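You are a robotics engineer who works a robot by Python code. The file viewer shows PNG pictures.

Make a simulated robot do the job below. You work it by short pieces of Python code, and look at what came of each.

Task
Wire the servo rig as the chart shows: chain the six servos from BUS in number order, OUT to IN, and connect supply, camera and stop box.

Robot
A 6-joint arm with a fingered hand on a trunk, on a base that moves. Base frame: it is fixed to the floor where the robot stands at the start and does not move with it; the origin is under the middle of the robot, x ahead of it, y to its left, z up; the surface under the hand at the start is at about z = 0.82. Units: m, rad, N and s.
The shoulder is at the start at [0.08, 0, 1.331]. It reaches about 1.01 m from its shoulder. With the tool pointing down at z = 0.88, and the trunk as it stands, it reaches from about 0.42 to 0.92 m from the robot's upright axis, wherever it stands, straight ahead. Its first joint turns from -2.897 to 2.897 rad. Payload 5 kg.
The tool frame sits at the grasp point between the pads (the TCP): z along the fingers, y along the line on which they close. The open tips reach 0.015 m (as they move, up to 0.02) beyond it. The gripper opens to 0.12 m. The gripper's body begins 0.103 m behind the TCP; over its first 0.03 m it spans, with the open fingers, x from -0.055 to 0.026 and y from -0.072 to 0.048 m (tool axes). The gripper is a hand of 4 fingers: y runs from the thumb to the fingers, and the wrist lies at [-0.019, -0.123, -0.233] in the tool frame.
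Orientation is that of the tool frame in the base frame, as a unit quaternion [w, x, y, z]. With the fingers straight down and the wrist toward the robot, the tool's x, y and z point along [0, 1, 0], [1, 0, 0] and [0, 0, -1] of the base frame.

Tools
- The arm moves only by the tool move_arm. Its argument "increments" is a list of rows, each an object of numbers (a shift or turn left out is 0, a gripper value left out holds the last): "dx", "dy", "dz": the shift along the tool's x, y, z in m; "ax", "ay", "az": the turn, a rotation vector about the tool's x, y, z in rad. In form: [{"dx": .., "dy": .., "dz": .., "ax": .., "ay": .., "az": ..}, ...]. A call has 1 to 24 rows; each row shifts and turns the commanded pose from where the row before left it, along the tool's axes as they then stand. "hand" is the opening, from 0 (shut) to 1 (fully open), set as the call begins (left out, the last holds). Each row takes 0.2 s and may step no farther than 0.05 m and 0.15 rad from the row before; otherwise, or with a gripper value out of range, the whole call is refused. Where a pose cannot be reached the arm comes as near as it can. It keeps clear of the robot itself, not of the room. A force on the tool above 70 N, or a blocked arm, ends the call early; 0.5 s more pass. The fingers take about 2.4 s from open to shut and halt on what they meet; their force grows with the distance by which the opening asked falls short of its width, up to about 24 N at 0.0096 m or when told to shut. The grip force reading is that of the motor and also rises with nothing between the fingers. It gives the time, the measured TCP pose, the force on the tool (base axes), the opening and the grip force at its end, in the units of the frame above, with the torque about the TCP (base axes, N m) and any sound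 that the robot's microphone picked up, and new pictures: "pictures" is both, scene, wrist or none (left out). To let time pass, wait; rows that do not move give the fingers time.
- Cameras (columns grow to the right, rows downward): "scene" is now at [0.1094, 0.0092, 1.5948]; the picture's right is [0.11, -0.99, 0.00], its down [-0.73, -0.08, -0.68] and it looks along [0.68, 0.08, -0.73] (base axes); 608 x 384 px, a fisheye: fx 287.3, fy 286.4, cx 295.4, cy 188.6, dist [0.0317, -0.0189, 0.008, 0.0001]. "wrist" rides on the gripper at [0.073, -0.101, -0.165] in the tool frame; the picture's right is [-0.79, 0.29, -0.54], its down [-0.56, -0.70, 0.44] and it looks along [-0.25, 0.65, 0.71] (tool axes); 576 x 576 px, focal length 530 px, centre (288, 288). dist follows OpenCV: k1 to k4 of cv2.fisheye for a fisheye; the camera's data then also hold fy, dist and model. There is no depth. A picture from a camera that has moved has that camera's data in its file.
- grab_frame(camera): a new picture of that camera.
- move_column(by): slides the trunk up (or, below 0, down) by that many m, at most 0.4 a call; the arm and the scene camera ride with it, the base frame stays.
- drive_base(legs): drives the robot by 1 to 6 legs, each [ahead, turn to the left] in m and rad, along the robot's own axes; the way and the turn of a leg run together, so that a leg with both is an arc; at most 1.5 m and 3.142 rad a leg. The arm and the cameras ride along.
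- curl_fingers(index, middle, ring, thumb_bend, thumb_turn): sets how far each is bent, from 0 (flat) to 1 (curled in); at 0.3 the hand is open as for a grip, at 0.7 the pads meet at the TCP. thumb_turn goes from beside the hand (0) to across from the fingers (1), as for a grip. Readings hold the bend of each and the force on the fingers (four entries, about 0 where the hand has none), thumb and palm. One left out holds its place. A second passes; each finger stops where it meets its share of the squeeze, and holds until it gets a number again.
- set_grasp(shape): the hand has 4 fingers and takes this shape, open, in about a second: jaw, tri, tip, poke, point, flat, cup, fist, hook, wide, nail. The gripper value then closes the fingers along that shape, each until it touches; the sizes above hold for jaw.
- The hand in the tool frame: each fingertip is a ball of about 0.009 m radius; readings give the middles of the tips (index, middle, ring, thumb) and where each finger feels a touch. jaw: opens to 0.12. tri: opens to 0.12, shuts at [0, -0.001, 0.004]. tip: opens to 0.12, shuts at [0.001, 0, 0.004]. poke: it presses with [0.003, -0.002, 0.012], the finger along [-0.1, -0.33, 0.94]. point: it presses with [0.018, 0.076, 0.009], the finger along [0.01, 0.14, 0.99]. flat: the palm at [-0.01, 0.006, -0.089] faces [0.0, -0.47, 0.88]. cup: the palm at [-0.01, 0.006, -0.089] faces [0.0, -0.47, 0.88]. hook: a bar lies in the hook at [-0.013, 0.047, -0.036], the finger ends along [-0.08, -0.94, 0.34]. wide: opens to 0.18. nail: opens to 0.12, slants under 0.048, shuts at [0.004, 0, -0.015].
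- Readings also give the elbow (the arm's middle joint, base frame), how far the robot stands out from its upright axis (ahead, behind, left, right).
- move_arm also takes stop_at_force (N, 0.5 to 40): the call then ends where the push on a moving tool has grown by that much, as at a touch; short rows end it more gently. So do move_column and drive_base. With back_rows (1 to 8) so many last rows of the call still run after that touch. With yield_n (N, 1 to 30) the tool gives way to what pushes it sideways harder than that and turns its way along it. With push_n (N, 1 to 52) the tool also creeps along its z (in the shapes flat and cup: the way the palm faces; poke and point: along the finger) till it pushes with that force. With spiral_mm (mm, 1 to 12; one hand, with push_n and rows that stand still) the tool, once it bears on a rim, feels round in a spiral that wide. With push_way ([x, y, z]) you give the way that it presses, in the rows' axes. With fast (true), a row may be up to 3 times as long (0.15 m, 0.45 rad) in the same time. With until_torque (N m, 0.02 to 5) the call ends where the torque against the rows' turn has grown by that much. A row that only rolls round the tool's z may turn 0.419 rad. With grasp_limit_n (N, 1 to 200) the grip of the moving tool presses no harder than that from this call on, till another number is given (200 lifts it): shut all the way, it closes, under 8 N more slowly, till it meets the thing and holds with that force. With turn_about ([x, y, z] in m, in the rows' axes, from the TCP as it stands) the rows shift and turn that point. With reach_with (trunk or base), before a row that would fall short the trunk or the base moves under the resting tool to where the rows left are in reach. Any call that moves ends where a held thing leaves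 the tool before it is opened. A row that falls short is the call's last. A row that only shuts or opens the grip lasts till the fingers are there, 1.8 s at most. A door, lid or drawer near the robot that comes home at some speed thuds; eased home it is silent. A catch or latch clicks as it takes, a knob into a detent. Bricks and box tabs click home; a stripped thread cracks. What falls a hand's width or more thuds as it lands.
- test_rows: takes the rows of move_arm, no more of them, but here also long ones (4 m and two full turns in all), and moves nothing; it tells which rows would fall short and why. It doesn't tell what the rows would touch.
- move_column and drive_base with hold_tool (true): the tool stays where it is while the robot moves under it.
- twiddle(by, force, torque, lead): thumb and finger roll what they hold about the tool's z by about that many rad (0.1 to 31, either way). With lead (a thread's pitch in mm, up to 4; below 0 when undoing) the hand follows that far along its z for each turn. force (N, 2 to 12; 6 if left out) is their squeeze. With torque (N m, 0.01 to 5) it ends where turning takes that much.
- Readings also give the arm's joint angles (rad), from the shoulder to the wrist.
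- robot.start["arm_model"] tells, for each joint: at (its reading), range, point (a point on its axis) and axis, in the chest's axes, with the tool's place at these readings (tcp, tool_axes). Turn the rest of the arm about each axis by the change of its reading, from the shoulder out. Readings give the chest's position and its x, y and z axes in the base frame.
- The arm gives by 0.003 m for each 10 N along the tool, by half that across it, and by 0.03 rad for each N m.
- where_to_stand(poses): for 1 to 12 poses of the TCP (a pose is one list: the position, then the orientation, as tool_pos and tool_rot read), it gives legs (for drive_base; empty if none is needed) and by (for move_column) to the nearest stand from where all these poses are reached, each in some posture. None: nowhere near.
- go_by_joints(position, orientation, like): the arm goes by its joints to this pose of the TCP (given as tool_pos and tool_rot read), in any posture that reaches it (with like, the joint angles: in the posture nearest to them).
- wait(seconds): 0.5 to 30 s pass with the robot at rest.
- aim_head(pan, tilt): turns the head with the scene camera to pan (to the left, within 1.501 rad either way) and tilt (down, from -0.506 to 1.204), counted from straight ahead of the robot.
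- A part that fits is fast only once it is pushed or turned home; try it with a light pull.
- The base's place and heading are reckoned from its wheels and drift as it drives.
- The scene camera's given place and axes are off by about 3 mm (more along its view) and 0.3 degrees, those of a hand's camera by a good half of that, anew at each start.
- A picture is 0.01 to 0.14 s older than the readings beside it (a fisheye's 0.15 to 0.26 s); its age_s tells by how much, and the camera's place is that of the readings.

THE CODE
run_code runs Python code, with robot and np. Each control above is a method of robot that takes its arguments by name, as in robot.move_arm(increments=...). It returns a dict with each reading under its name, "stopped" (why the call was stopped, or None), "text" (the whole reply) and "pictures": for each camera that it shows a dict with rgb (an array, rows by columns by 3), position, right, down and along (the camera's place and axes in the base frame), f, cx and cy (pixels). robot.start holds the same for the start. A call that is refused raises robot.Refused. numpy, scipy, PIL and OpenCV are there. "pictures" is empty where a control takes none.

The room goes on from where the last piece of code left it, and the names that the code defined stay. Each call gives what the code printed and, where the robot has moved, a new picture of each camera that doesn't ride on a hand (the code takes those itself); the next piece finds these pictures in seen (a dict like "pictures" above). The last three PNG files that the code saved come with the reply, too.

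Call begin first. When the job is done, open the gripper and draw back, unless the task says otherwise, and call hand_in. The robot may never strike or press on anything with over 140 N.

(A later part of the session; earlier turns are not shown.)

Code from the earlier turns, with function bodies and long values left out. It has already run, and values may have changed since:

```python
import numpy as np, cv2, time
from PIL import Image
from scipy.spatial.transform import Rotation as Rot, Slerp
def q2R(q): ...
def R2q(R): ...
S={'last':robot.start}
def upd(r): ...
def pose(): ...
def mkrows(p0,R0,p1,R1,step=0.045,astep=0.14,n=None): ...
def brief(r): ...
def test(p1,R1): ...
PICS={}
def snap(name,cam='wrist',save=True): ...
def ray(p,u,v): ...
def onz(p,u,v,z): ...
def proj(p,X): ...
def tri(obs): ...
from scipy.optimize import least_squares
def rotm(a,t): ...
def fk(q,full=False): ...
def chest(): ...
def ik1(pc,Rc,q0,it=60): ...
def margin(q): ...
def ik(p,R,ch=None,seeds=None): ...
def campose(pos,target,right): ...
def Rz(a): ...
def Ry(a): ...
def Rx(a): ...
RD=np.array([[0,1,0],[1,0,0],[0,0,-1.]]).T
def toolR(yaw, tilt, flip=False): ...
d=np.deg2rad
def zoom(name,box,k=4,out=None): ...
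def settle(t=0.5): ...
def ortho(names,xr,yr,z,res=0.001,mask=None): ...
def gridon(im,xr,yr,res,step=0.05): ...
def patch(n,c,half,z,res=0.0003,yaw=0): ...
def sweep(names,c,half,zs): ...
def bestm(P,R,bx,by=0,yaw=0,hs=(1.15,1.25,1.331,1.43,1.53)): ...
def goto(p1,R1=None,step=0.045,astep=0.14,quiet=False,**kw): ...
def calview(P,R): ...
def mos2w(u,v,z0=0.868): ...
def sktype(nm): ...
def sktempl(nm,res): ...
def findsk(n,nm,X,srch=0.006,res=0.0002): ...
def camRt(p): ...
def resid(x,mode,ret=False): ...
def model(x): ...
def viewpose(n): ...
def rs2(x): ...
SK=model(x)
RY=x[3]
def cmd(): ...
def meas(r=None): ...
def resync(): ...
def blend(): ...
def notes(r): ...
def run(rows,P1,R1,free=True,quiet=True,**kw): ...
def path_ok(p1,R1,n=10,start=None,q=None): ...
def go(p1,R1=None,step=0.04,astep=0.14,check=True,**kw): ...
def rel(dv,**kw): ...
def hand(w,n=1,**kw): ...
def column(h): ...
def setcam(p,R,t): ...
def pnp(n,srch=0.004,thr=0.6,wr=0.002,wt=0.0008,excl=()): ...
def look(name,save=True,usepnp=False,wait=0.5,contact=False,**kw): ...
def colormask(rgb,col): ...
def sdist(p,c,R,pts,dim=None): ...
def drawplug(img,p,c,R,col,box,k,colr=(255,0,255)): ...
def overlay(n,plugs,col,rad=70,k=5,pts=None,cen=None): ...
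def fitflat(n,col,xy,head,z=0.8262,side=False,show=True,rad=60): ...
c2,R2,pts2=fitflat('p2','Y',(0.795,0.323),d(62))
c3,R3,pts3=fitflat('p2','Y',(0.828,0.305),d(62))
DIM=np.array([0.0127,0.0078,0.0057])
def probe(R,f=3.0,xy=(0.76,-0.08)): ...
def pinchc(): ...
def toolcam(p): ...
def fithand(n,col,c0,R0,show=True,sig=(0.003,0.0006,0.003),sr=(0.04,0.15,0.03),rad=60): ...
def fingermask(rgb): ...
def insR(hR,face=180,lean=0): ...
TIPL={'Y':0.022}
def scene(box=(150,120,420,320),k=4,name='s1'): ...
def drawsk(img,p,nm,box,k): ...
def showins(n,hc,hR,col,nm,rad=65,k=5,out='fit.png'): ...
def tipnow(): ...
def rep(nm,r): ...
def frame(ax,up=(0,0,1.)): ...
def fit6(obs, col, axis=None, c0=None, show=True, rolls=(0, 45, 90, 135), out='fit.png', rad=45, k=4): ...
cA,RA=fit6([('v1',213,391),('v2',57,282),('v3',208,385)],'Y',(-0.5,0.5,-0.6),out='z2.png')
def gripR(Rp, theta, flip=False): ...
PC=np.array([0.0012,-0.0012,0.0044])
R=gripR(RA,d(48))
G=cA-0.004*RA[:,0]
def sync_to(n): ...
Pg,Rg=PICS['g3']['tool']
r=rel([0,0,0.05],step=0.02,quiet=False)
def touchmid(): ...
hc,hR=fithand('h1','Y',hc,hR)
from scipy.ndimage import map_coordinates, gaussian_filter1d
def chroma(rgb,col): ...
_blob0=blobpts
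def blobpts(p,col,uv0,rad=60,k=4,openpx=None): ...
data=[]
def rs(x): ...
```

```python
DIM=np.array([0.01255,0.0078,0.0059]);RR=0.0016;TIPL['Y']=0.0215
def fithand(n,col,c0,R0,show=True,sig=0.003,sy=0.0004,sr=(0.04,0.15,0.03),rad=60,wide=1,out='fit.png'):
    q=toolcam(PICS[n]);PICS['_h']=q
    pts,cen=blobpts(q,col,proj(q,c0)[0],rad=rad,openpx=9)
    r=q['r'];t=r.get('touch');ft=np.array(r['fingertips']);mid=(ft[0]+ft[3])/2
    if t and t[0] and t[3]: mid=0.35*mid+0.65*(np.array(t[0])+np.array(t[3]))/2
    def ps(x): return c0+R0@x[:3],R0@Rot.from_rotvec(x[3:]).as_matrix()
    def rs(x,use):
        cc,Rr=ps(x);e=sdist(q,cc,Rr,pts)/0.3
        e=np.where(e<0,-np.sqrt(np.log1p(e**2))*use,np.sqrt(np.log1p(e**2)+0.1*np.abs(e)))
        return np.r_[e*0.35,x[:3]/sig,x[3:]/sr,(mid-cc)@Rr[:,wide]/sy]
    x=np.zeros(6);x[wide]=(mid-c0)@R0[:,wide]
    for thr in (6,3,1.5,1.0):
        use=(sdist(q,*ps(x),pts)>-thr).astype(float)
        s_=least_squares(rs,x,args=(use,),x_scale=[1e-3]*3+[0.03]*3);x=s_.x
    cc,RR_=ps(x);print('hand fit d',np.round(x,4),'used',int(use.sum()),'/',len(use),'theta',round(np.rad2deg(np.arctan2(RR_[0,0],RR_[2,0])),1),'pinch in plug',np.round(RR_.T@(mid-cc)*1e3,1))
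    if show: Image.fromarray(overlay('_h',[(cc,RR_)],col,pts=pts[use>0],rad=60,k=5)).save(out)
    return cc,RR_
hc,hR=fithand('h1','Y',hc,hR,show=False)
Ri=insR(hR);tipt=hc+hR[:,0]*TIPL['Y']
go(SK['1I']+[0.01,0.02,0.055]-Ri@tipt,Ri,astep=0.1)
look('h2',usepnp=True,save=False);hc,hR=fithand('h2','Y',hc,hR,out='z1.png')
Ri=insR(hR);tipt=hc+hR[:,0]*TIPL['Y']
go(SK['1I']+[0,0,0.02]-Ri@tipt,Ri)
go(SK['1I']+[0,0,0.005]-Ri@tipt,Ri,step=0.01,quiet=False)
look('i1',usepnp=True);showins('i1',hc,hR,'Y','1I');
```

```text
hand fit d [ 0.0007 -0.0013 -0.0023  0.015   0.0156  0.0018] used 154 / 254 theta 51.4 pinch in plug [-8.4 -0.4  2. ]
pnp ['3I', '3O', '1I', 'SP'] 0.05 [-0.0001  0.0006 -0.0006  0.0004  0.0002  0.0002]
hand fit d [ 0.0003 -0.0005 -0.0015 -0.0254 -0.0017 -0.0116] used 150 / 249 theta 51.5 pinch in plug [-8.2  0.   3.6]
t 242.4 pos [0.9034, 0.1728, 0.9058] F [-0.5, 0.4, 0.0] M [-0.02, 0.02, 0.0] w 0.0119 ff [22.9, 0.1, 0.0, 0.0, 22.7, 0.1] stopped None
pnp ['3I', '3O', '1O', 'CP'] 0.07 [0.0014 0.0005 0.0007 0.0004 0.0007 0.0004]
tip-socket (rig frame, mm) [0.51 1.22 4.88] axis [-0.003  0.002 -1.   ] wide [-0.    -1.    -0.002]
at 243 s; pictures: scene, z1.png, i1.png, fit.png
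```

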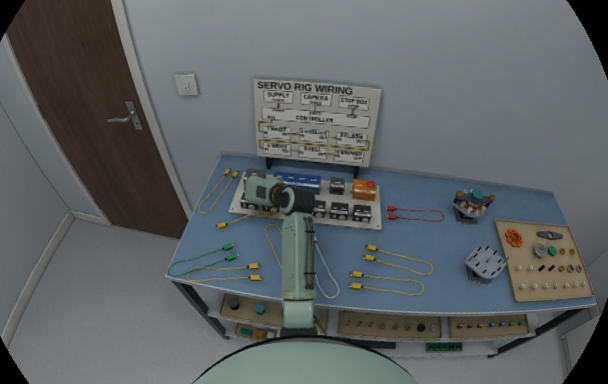

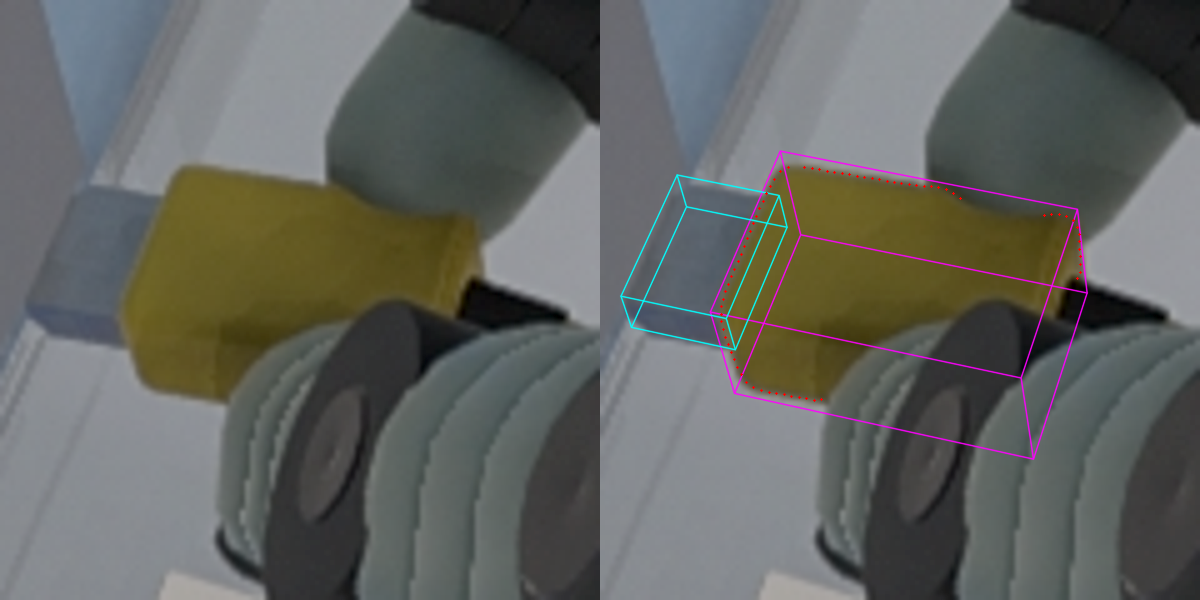

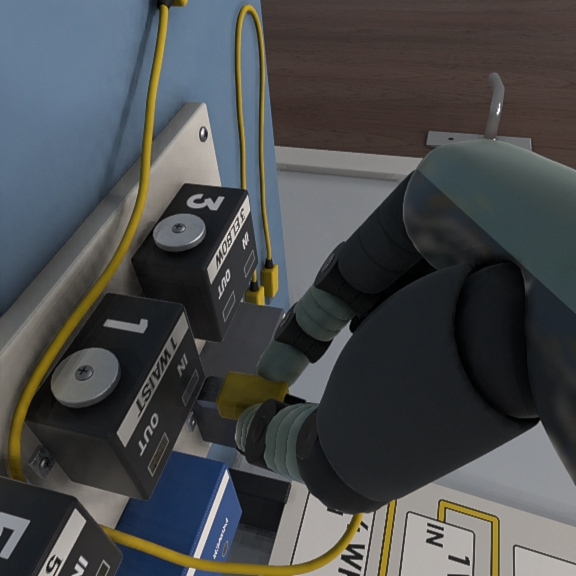

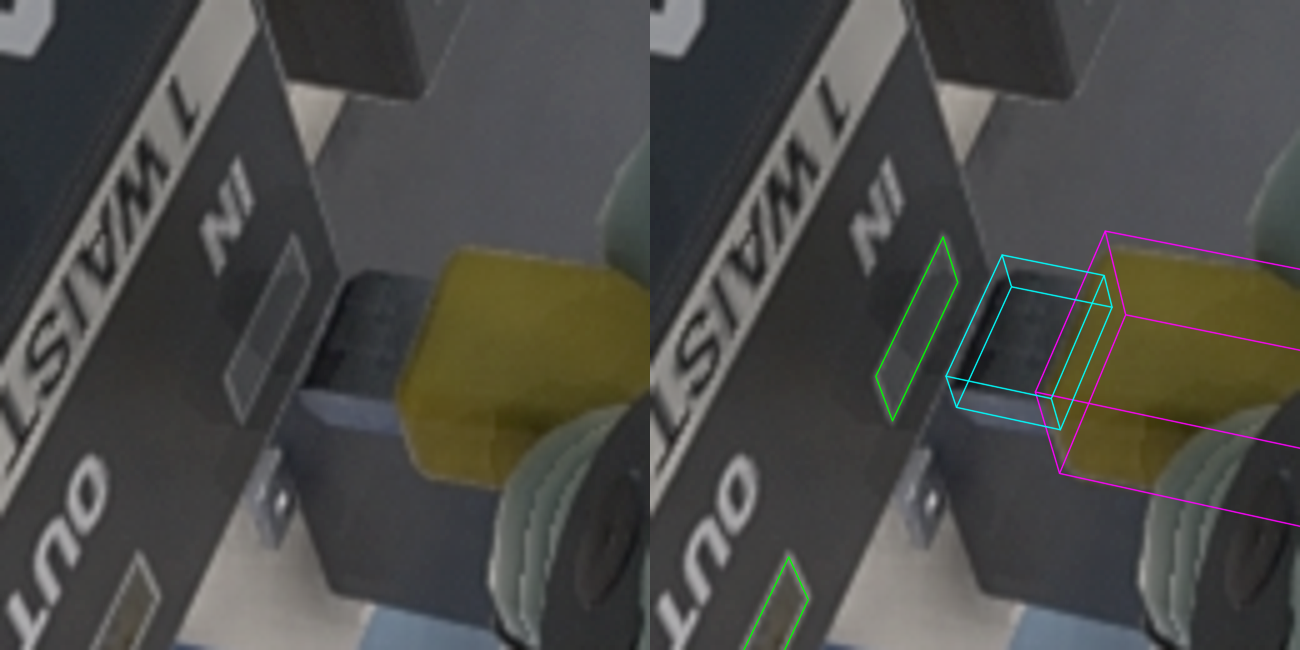

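```python
print(S['last']['fingertips'],S['last'].get('touch'))
hc,hR=fithand('i1','Y',hc,hR,out='z1.png');tipt=hc+hR[:,0]*TIPL['Y']
e=showins('i1',hc,hR,'Y','1I',out='z2.png')
sync_to('i1');Ri=cmd()[1]
go(SK['1I']+[0,0,0.003]-Ri@tipt,Ri,free=False)
r=go(SK['1I']+[0,0,-0.008]-Ri@tipt,Ri,step=0.0005,stop_at_force=3);rep('1I',r)
look('i2',contact=True,usepnp=True,save=False);h2=fithand('i2','Y',hc,hR,show=False);showins('i2',*h2,'Y','1I');
```

```text
[[0.0039, 0.0129, 0.0055], [-0.011, -0.0026, -0.0701], [-0.033, -0.004, -0.0783], [0.002, -0.015, 0.0031]] [[0.0037, 0.008, 0.0038], None, None, [0.0016, -0.0071, 0.0025]]
hand fit d [-0.0002  0.     -0.      0.0062  0.0423  0.022 ] used 145 / 249 theta 49.1 pinch in plug [-8.8 -0.2  3.1]
tip-socket (rig frame, mm) [1.46 0.69 5.07] axis [ 0.038 -0.022 -0.999] wide [-0.007 -1.     0.02 ]
t 247.4 pos [0.9008, 0.1711, 0.8965] F [0.8, 0.5, 1.9] M [0.02, -0.05, -0.03] w 0.0119 ff [23.0, 0.0, 0.0, 0.1, 22.9, 0.0] stopped stopped in row 17: the force on the tool changed by as much as was asked; the commanded pose now lies on the row's line, as far along as the tool got
tip [-0.2 -1.6 -4.3] F [0.8, 0.5, 1.9] None ff [23.0, 0.0, 0.0, 0.1, 22.9, 0.0] w 0.0119 stop True
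pnp ['3I', '3O', '1O'] 0.06 [ 0.      0.0001  0.0006 -0.0008  0.0008  0.0005]
hand fit d [-0.0006 -0.0003 -0.0009  0.0005  0.0511 -0.03  ] used 146 / 251 theta 46.1 pinch in plug [-8.3 -0.   3.3]
tip-socket (rig frame, mm) [ 0.75  0.51 -2.39] axis [ 0.09   0.005 -0.996] wide [-0.006 -1.    -0.01 ]
at 248 s; pictures: scene, z1.png, z2.png, fit.png
```

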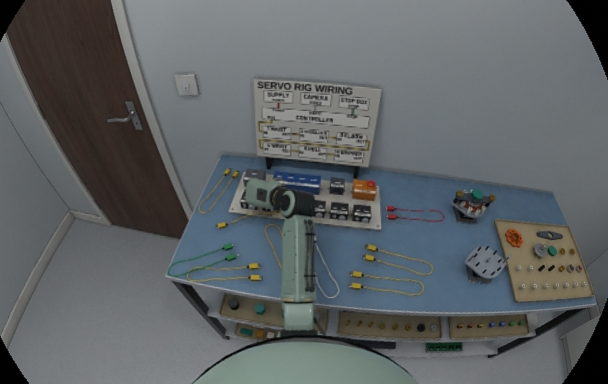

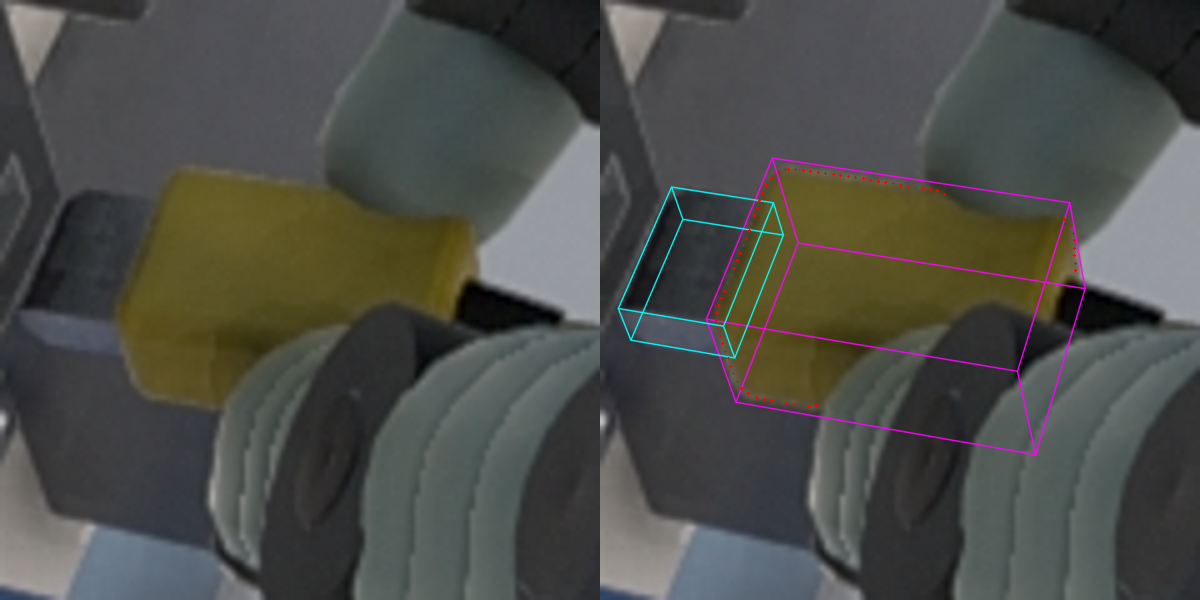

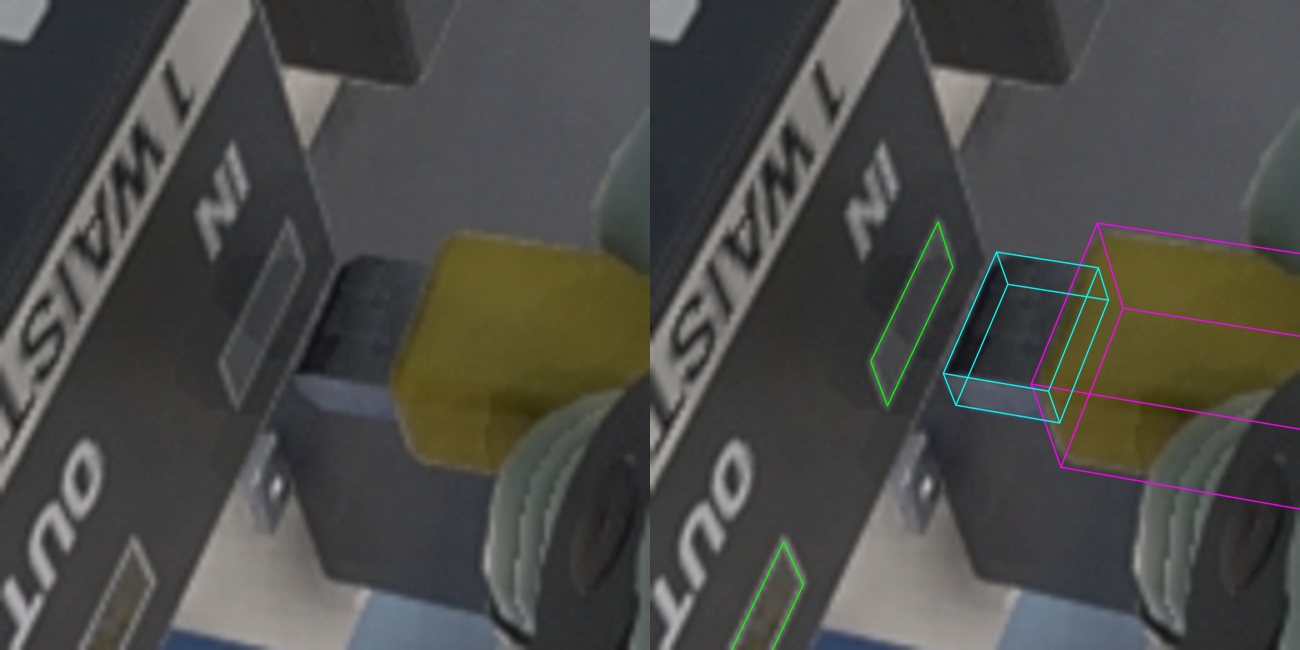

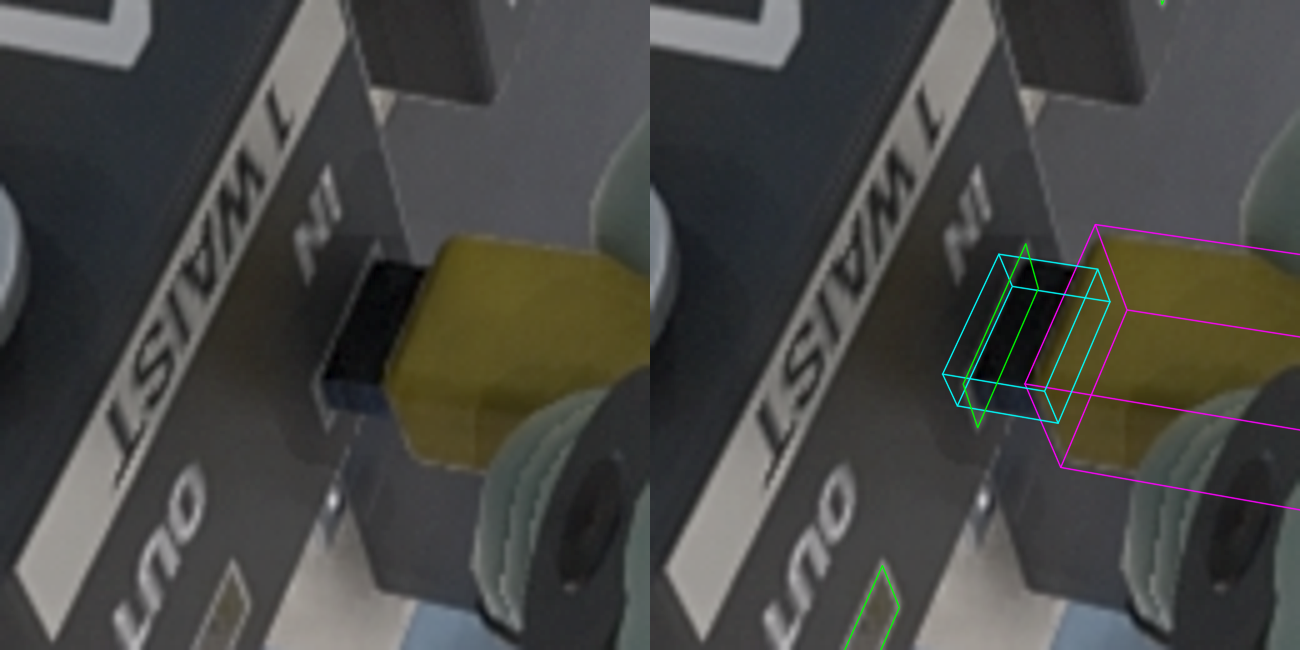

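```python
sync_to('i2');hc,hR=h2;tipt=hc+hR[:,0]*TIPL['Y']
rel([0.001,0,0],free=False)
for k in range(9):
    p0,R0=cmd();rows=mkrows(p0,R0,p0+[0,0,-0.001],R0)+[{}]*3
    r=upd(robot.move_arm(increments=rows));S['cmd']=(p0+[0,0,-0.001],R0);notes(r);rep('1I',r)
    if r['mean force'][2]>14 or r['stopped']: break
look('i3',contact=True,usepnp=True,save=False);h2=fithand('i3','Y',hc,hR,show=False);showins('i3',*h2,'Y','1I');
```

```text
tip [ 1.6  1.3 -2.7] F [-0.7, 0.3, 2.3] [-0.66, 0.3, 2.6] ff [23.4, 0.1, 0.0, 0.0, 23.1, 0.0] w 0.0119 stop False
tip [ 1.6 -0.4 -3.8] F [-0.9, 0.8, 4.3] [-0.58, 0.1, 4.36] ff [23.5, 0.0, 0.0, 0.0, 23.3, 0.0] w 0.0119 stop False
tip [ 1.8  0.5 -3.5] F [-0.7, -0.3, 4.2] [-1.02, 0.53, 4.1] ff [23.5, 0.1, 0.0, 0.0, 23.2, 0.2] w 0.0119 stop False
tip [ 1.8  2.1 -3.7] F [-2.2, -0.2, 5.1] [-0.8, 0.61, 4.95] ff [23.5, 0.0, 0.0, 0.0, 23.3, 0.0] w 0.0119 stop False
tip [ 1.4  2.1 -4. ] F [-2.0, -1.0, 5.8] [-0.8, -0.12, 5.24] ff [23.3, 0.1, 0.0, 0.0, 23.4, 0.0] w 0.0119 stop False
tip [ 1.7 -0.2 -4.9] F [-0.3, 1.8, 6.8] [-1.07, 0.7, 6.68] ff [23.6, 0.0, 0.0, 0.1, 23.1, 0.0] w 0.0119 stop False
tip [ 1.9  0.1 -5.4] F [-0.9, 0.0, 8.2] [-1.61, 0.38, 7.61] ff [23.6, 0.1, 0.0, 0.1, 23.6, 0.0] w 0.0119 stop False
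tip [ 3.   1.7 -6.4] F [-1.0, -0.7, 8.1] [-1.47, 1.12, 8.38] ff [23.8, 0.0, 0.1, 0.1, 23.5, 0.0] w 0.0119 stop False
tip [ 2.8  0.8 -8.8] F [-0.7, 1.1, 7.8] [-1.16, 0.1, 6.84] ff [23.4, 0.0, 0.1, 0.1, 23.6, 0.0] w 0.0119 stop False
pnp ['3I', '3O'] 0.05 [ 0.0004 -0.     -0.0001  0.0001 -0.0001  0.0004]
hand fit d [-0.0005  0.     -0.0001 -0.0047 -0.0228  0.0207] used 146 / 246 theta 47.4 pinch in plug [-8.  -0.1  3. ]
tip-socket (rig frame, mm) [ 2.04  1.   -7.28] axis [ 0.072 -0.014 -0.997] wide [-0.003 -1.     0.011]
at 257 s; pictures: scene, fit.png
```

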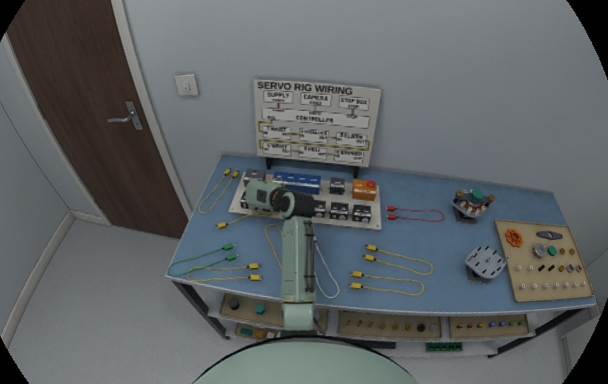

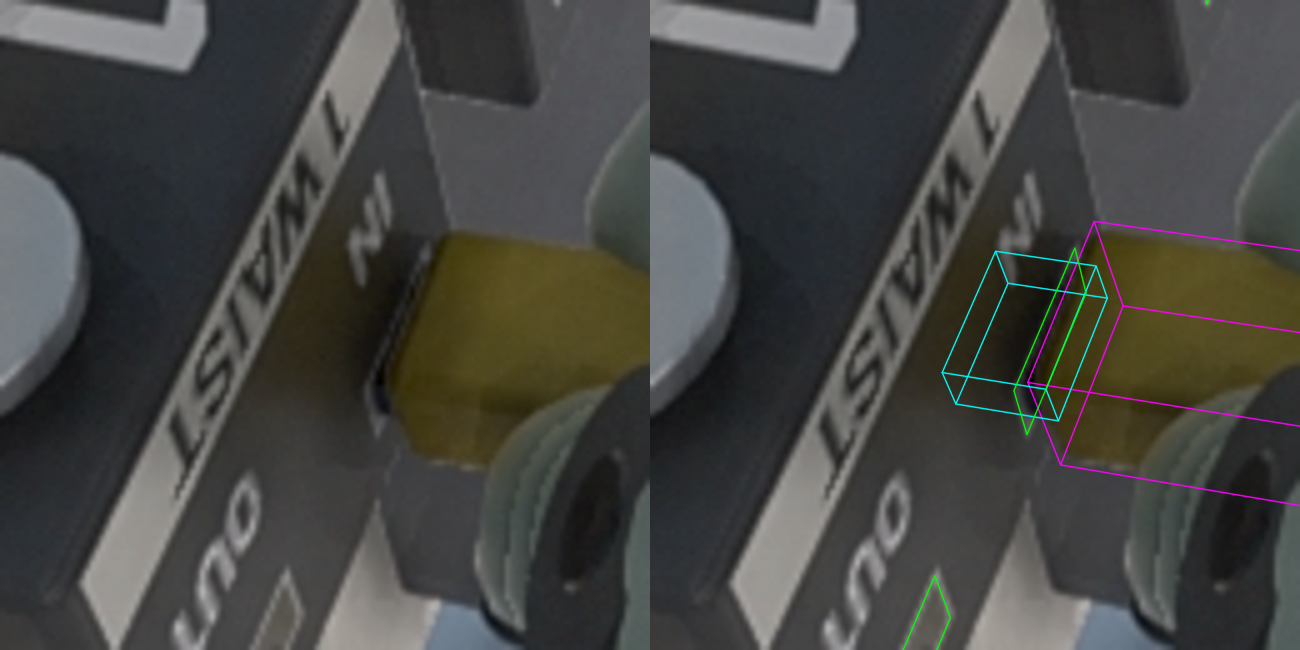

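```python
for k in range(9):
    p0,R0=cmd();rows=mkrows(p0,R0,p0+[0,0,-0.001],R0)+[{}]*3
    r=upd(robot.move_arm(increments=rows));S['cmd']=(p0+[0,0,-0.001],R0);notes(r);rep('1I',r)
    if r['mean force'][2]>13 or r['stopped']: break
look('i4',contact=True,usepnp=True,save=False);h2=fithand('i4','Y',hc,hR,show=False);showins('i4',*h2,'Y','1I');
```

```text
> heard: snap
tip [ 3.2  2.  -8.9] F [-0.5, 0.1, 6.8] [-0.52, 0.28, 7.1] ff [23.4, 0.0, 0.0, 0.0, 23.5, 0.0] w 0.0119 stop False
tip [ 2.2  1.  -9.3] F [-0.7, -0.8, 7.0] [-1.07, 0.33, 7.07] ff [23.4, 0.0, 0.0, 0.1, 23.7, 0.0] w 0.0119 stop False
tip [ 1.7  0.7 -9.5] F [0.6, 0.6, 7.4] [-0.45, 0.27, 8.18] ff [23.3, 0.1, 0.0, 0.1, 23.5, 0.1] w 0.0117 stop False
tip [  2.3   0.5 -10.1] F [-0.3, -0.3, 9.7] [-0.2, -0.17, 9.43] ff [23.3, 0.0, 0.1, 0.0, 23.6, 0.0] w 0.0118 stop False
tip [  2.3   0.5 -10.4] F [-0.2, -1.1, 12.2] [-0.65, 0.23, 11.01] ff [23.6, 0.0, 0.0, 0.1, 23.6, 0.0] w 0.0118 stop False
tip [  2.3   0.4 -10.4] F [-0.1, 0.2, 11.3] [-0.45, 0.33, 10.82] ff [23.4, 0.0, 0.0, 0.1, 23.6, 0.1] w 0.0118 stop False
tip [  3.    2.1 -10.6] F [-0.8, -0.8, 13.0] [-1.01, 0.19, 13.46] ff [23.4, 0.0, 0.0, 0.0, 23.7, 0.0] w 0.0118 stop False
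pnp ['3I', '3O'] 0.07 [ 0.0001  0.      0.0003 -0.0002 -0.0001 -0.0001]
hand fit d [ 0.0004 -0.0002 -0.0004 -0.0153 -0.0069 -0.0041] used 126 / 215 theta 46.5 pinch in plug [-8.8  0.1  3.3]
tip-socket (rig frame, mm) [  2.71   1.46 -10.68] axis [ 0.095  0.013 -0.995] wide [ 0.01  -1.    -0.016]
at 264 s; pictures: scene, fit.png
```

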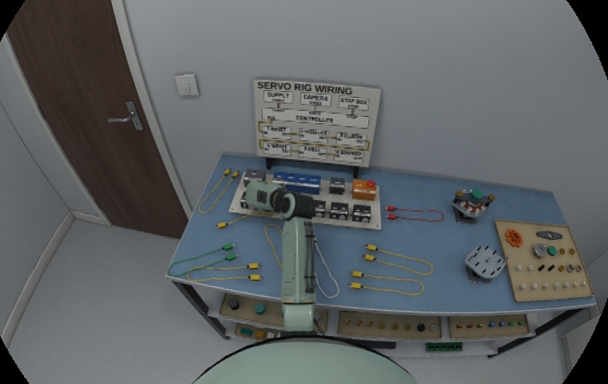

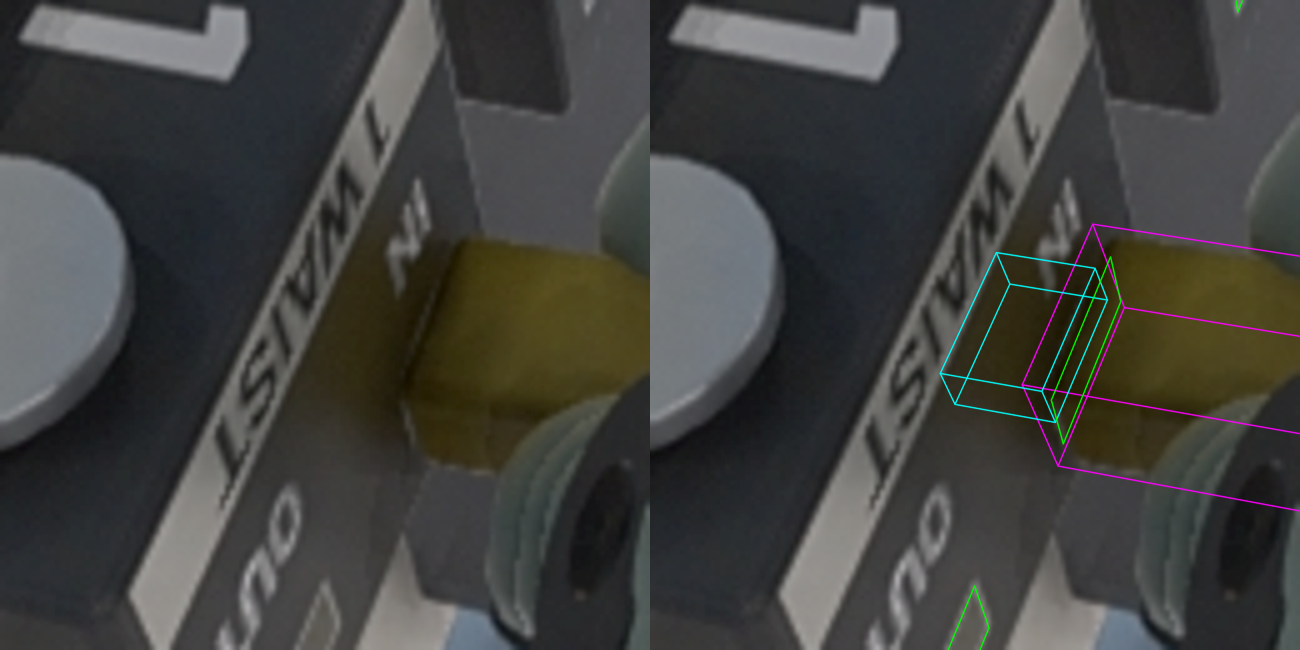

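```python
r=rel([0,0,0.008],step=0.002,free=False);r=settle();rep('1I',r)
look('i5',contact=True,usepnp=True,save=False)
r=hand(0.024,3);brief(r)
look('i6',usepnp=True,save=False)
WIN=np.stack([[0,0,-1.],Rz(RY)@[0,-1.,0],Rz(RY)@[-1.,0,0]],1)
cin=SK['1I']+[0,0,0.0125]
Image.fromarray(np.vstack([overlay(n,[(cin,WIN)],'Y',rad=55,k=5) for n in('i5','i6')])).save('z1.png')
R=cmd()[1]
go(cmd()[0]-0.05*R[:,2]+[0,0,0.01],step=0.01)
look('v1',usepnp=True);
go([0.82,0.17,1.0],RD);look('v2',usepnp=True);
```

```text
tip [ 1.9  0.2 -9.6] F [0.8, 0.7, 3.6] [0.92, 0.27, 2.24] ff [22.7, 0.1, 0.0, 0.0, 22.4, 0.0] w 0.0118 stop False
pnp ['3I', '3O'] 0.03 [ 0.0002 -0.     -0.0001 -0.0001  0.0004  0.0004]
t 267.8 pos [0.9012, 0.172, 0.8899] F [-0.2, 0.2, -0.3] M [-0.01, 0.04, -0.03] w 0.0253 ff [0.0, 0.0, 0.0, 0.0, 0.0, 0.0] stopped None
pnp ['3I', '3O'] 0.03 [ 0.0001 -0.     -0.0002  0.0002 -0.0002 -0.    ]
pnp ['3I', '3O', '1O'] 0.08 [ 0.0004  0.0001  0.0003 -0.0004  0.0001 -0.    ]
pnp ['3I', '3O', '6O', 'SP', 'CP'] 0.08 [-0.0013  0.0009  0.001  -0.0007 -0.0001 -0.0001]
at 274 s; pictures: scene, z1.png, v1.png, v2.png
```

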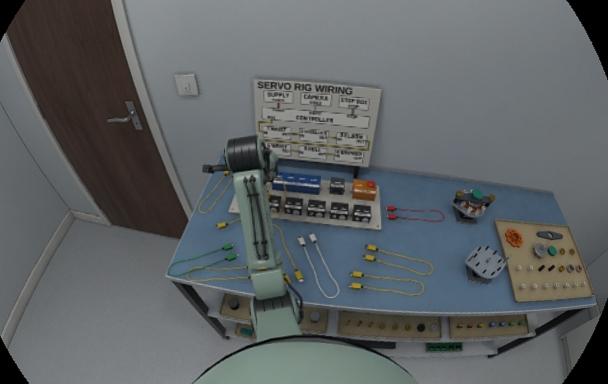

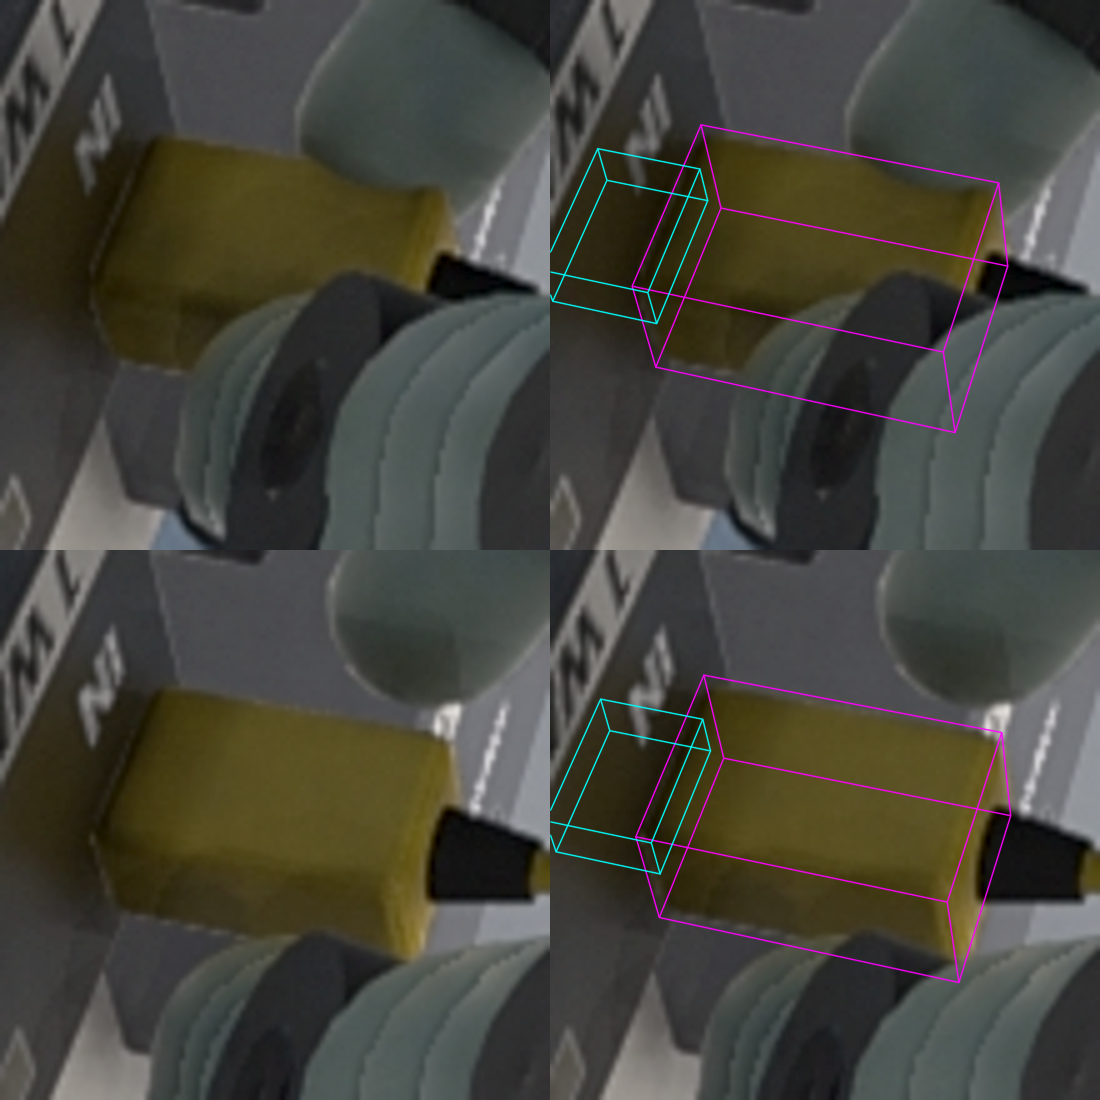

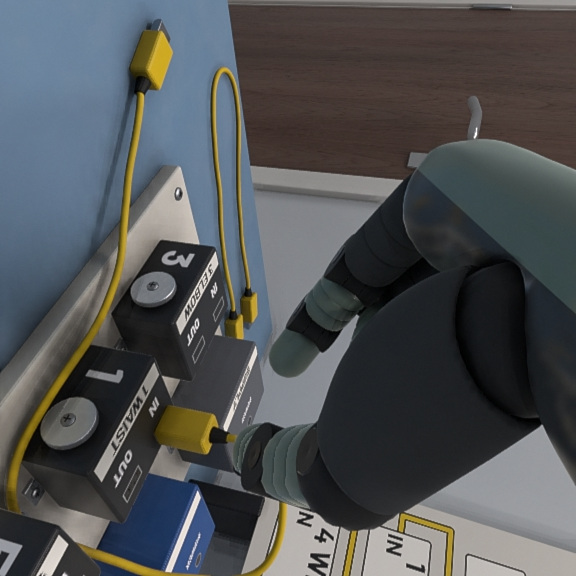

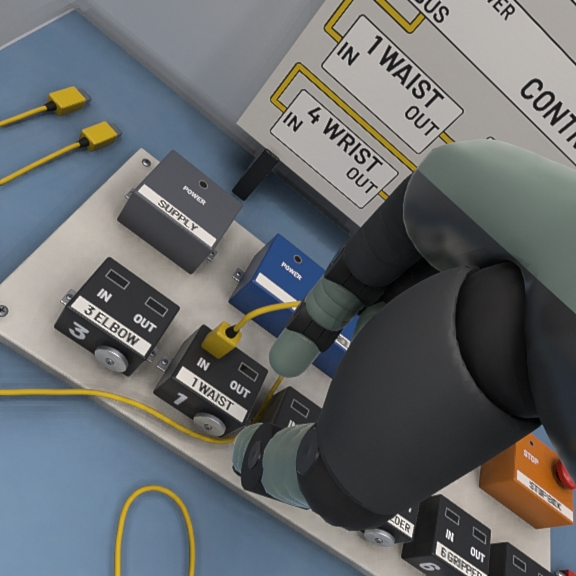

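```python
go([0.78,0.22,0.95],toolR(d(95),d(20)))
upd(robot.set_grasp(shape='nail'));r=hand(0.026,8);print(r['fingertips'],r['gripper_width'])
PCN=np.array([0.0033,-0.0008,-0.016])
go(np.array([0.79,0.255,0.865])-cmd()[1]@PCN)
look('p1',usepnp=True)
cB,RB,_=fitflat('p1','Y',(0.792,0.322),d(100))
```

```text
[[0.0044, 0.0229, -0.015], [-0.0127, -0.004, -0.0564], [-0.0337, -0.0081, -0.0648], [0.0032, -0.023, -0.017]] 0.0272
pnp ['SP'] 0.02 [ 0.0001  0.0005 -0.0009 -0.0002 -0.0008 -0.0004]
flat [0.7988 0.3137 0.8262] 112.6 inl 0.81 mean -0.16
at 281 s; pictures: scene, p1.png, fit.png
```

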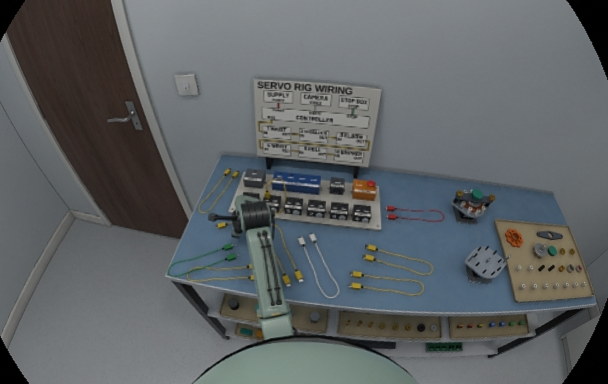

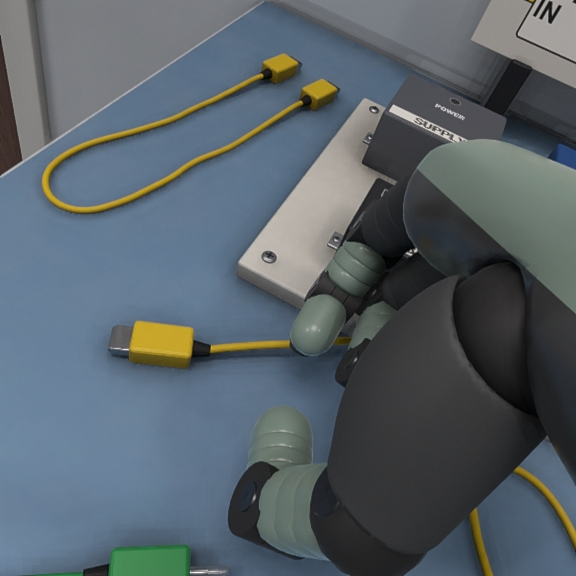

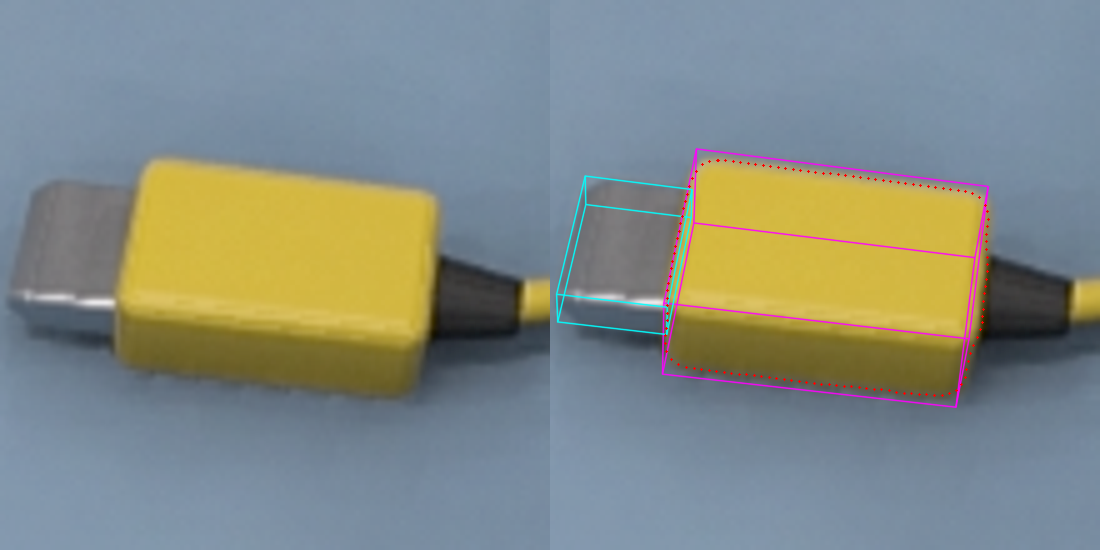

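```python
def down(R): return [float(v) for v in R.T@np.array([0,0,-1.])]
def pick_nail(c,Rp,tilt=20,back=0.002,push=5,flip=False,open_w=0.026,lim=5):
    h=np.arctan2(Rp[1,0],Rp[0,0]);a=np.array([np.cos(h),np.sin(h),0]);R=toolR(h,d(tilt),flip)
    R=R@Rx(-0.02)
    G=c-back*a;G[2]=c[2]-0.006+0.010
    go(G+[0,0,0.035]-R@PCN,R);go(G+[0,0,0.008]-R@PCN,R,step=0.01)
    r=go(G+[0,0,-0.005]-R@PCN,R,step=0.0015,stop_at_force=3);print('touch at',np.round((meas()[0]+R@PCN-G)*1e3,1),r.get('touch'))
    r=upd(robot.move_arm(increments=[{}]*4,push_n=push,push_way=down(R)));notes(r);print('pressed',np.round((meas()[0]+R@PCN-G)*1e3,1),r['finger forces'],r.get('touch'))
    r=upd(robot.move_arm(increments=[{}]*8,hand=0,grasp_limit_n=lim,push_n=push,push_way=down(R)));notes(r);resync();brief(r);print(r['fingertips'],r.get('touch'))
    return r
sync_to('p1')
r=pick_nail(cB,RB)
look('g1',usepnp=True,contact=True)
P,R=PICS['g1']['tool'];hc=R.T@(cB-P);hR=R.T@RB
hc,hR=fithand('g1','Y',hc,hR)
```

```text
t 285.2 pos [0.8001, 0.3156, 0.8144] F [0.6, -0.2, 1.2] M [-0.01, 0.02, -0.03] w 0.0272 ff [0.0, 0.0, 0.0, 0.1, 0.7, 0.0] stopped stopped in row 8: the force on the tool changed by as much as was asked; the commanded pose now lies on the row's line, as far along as the tool got
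touch at [0.4 1.1 0.3] [None, None, None, [-0.0024, -0.0247, -0.0073]]
pressed [0.6 1.3 0.3] [0.0, 0.0, 0.0, 0.0, 4.5, 0.0] [None, None, None, [-0.0024, -0.0252, -0.007]]
t 289.2 pos [0.7995, 0.3153, 0.814] F [-1.4, -0.6, 6.5] M [-0.04, 0.07, -0.01] w 0.012 ff [4.3, 0.1, 0.0, 0.1, 9.0, 0.0] stopped None
[[0.0059, 0.0136, -0.0153], [-0.0104, -0.0029, -0.0678], [-0.0334, -0.0064, -0.0763], [0.0038, -0.018, -0.0173]] [[0.0025, 0.0059, -0.014], None, None, [0.001, -0.0151, -0.0117]]
pnp: none
hand fit d [0.0003 0.0025 0.0028 0.0106 0.061  0.0837] used 205 / 306 theta 66.8 pinch in plug [-1.3  0.1 -0.9]
at 290 s; pictures: scene, g1.png, fit.png
```

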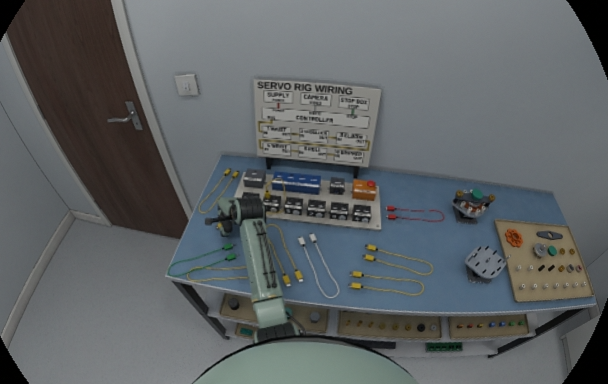

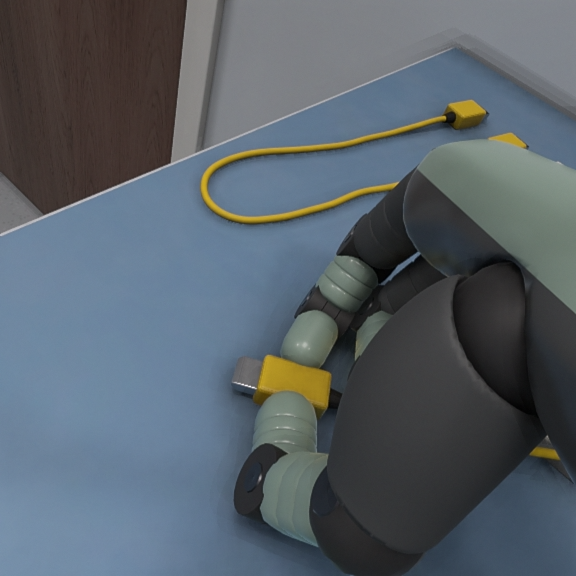

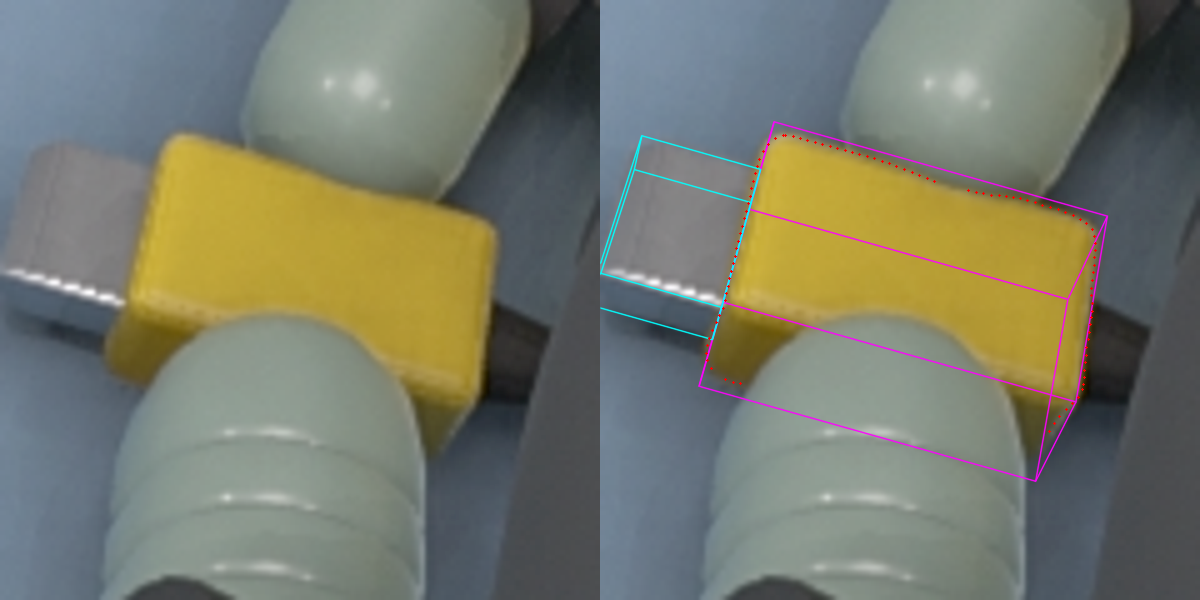

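```python
r=rel([0,0,0.016],step=0.008,quiet=False);print(r['fingertips'],r.get('touch'))
look('h0',save=False);P,R=PICS['g1']['tool'];hc=R.T@(cB-P);hR=R.T@RB;print('prior pinch',hR.T@(pinchc()-hc))
hc,hR=fithand('h0','Y',hc,hR,out='z1.png')
r=upd(robot.move_arm(increments=[{}]*5,hand=0,grasp_limit_n=200));notes(r);brief(r);print(r['fingertips'],r.get('touch'))
look('h1',save=False);hc,hR=fithand('h1','Y',hc,hR)
```

```text
t 290.7 pos [0.7996, 0.315, 0.8259] F [-0.6, 0.4, -0.7] M [-0.03, 0.01, 0.0] w 0.0112 ff [2.3, 0.1, 0.1, 0.0, 2.4, 0.0] stopped None
[[0.0059, 0.0136, -0.0153], [-0.011, -0.0043, -0.0638], [-0.0326, -0.007, -0.0735], [0.0032, -0.0186, -0.0159]] [[0.004, 0.0075, -0.0139], None, None, [0.0042, -0.0101, -0.0163]]
prior pinch [-0.0001  0.0013  0.004 ]
hand fit d [ 0.0001  0.0016  0.0005 -0.0017  0.0179  0.0917] used 218 / 303 theta 69.2 pinch in plug [-0.2 -0.3  2.8]
t 292.3 pos [0.7996, 0.3149, 0.8261] F [0.6, -0.3, 0.3] M [-0.02, -0.02, 0.04] w 0.0096 ff [9.6, 0.0, 0.1, 0.0, 9.6, 0.0] stopped None
[[0.0054, 0.0131, -0.0141], [-0.0114, -0.0031, -0.0689], [-0.034, -0.0051, -0.0771], [0.0031, -0.0166, -0.0167]] [[0.0033, 0.0052, -0.0121], None, None, [0.0046, -0.0105, -0.015]]
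hand fit d [ 0.0001 -0.0007 -0.0008  0.0129  0.0021  0.0322] used 193 / 305 theta 69.1 pinch in plug [-1.  -0.2  2.6]
at 293 s; pictures: scene, z1.png, fit.png
```

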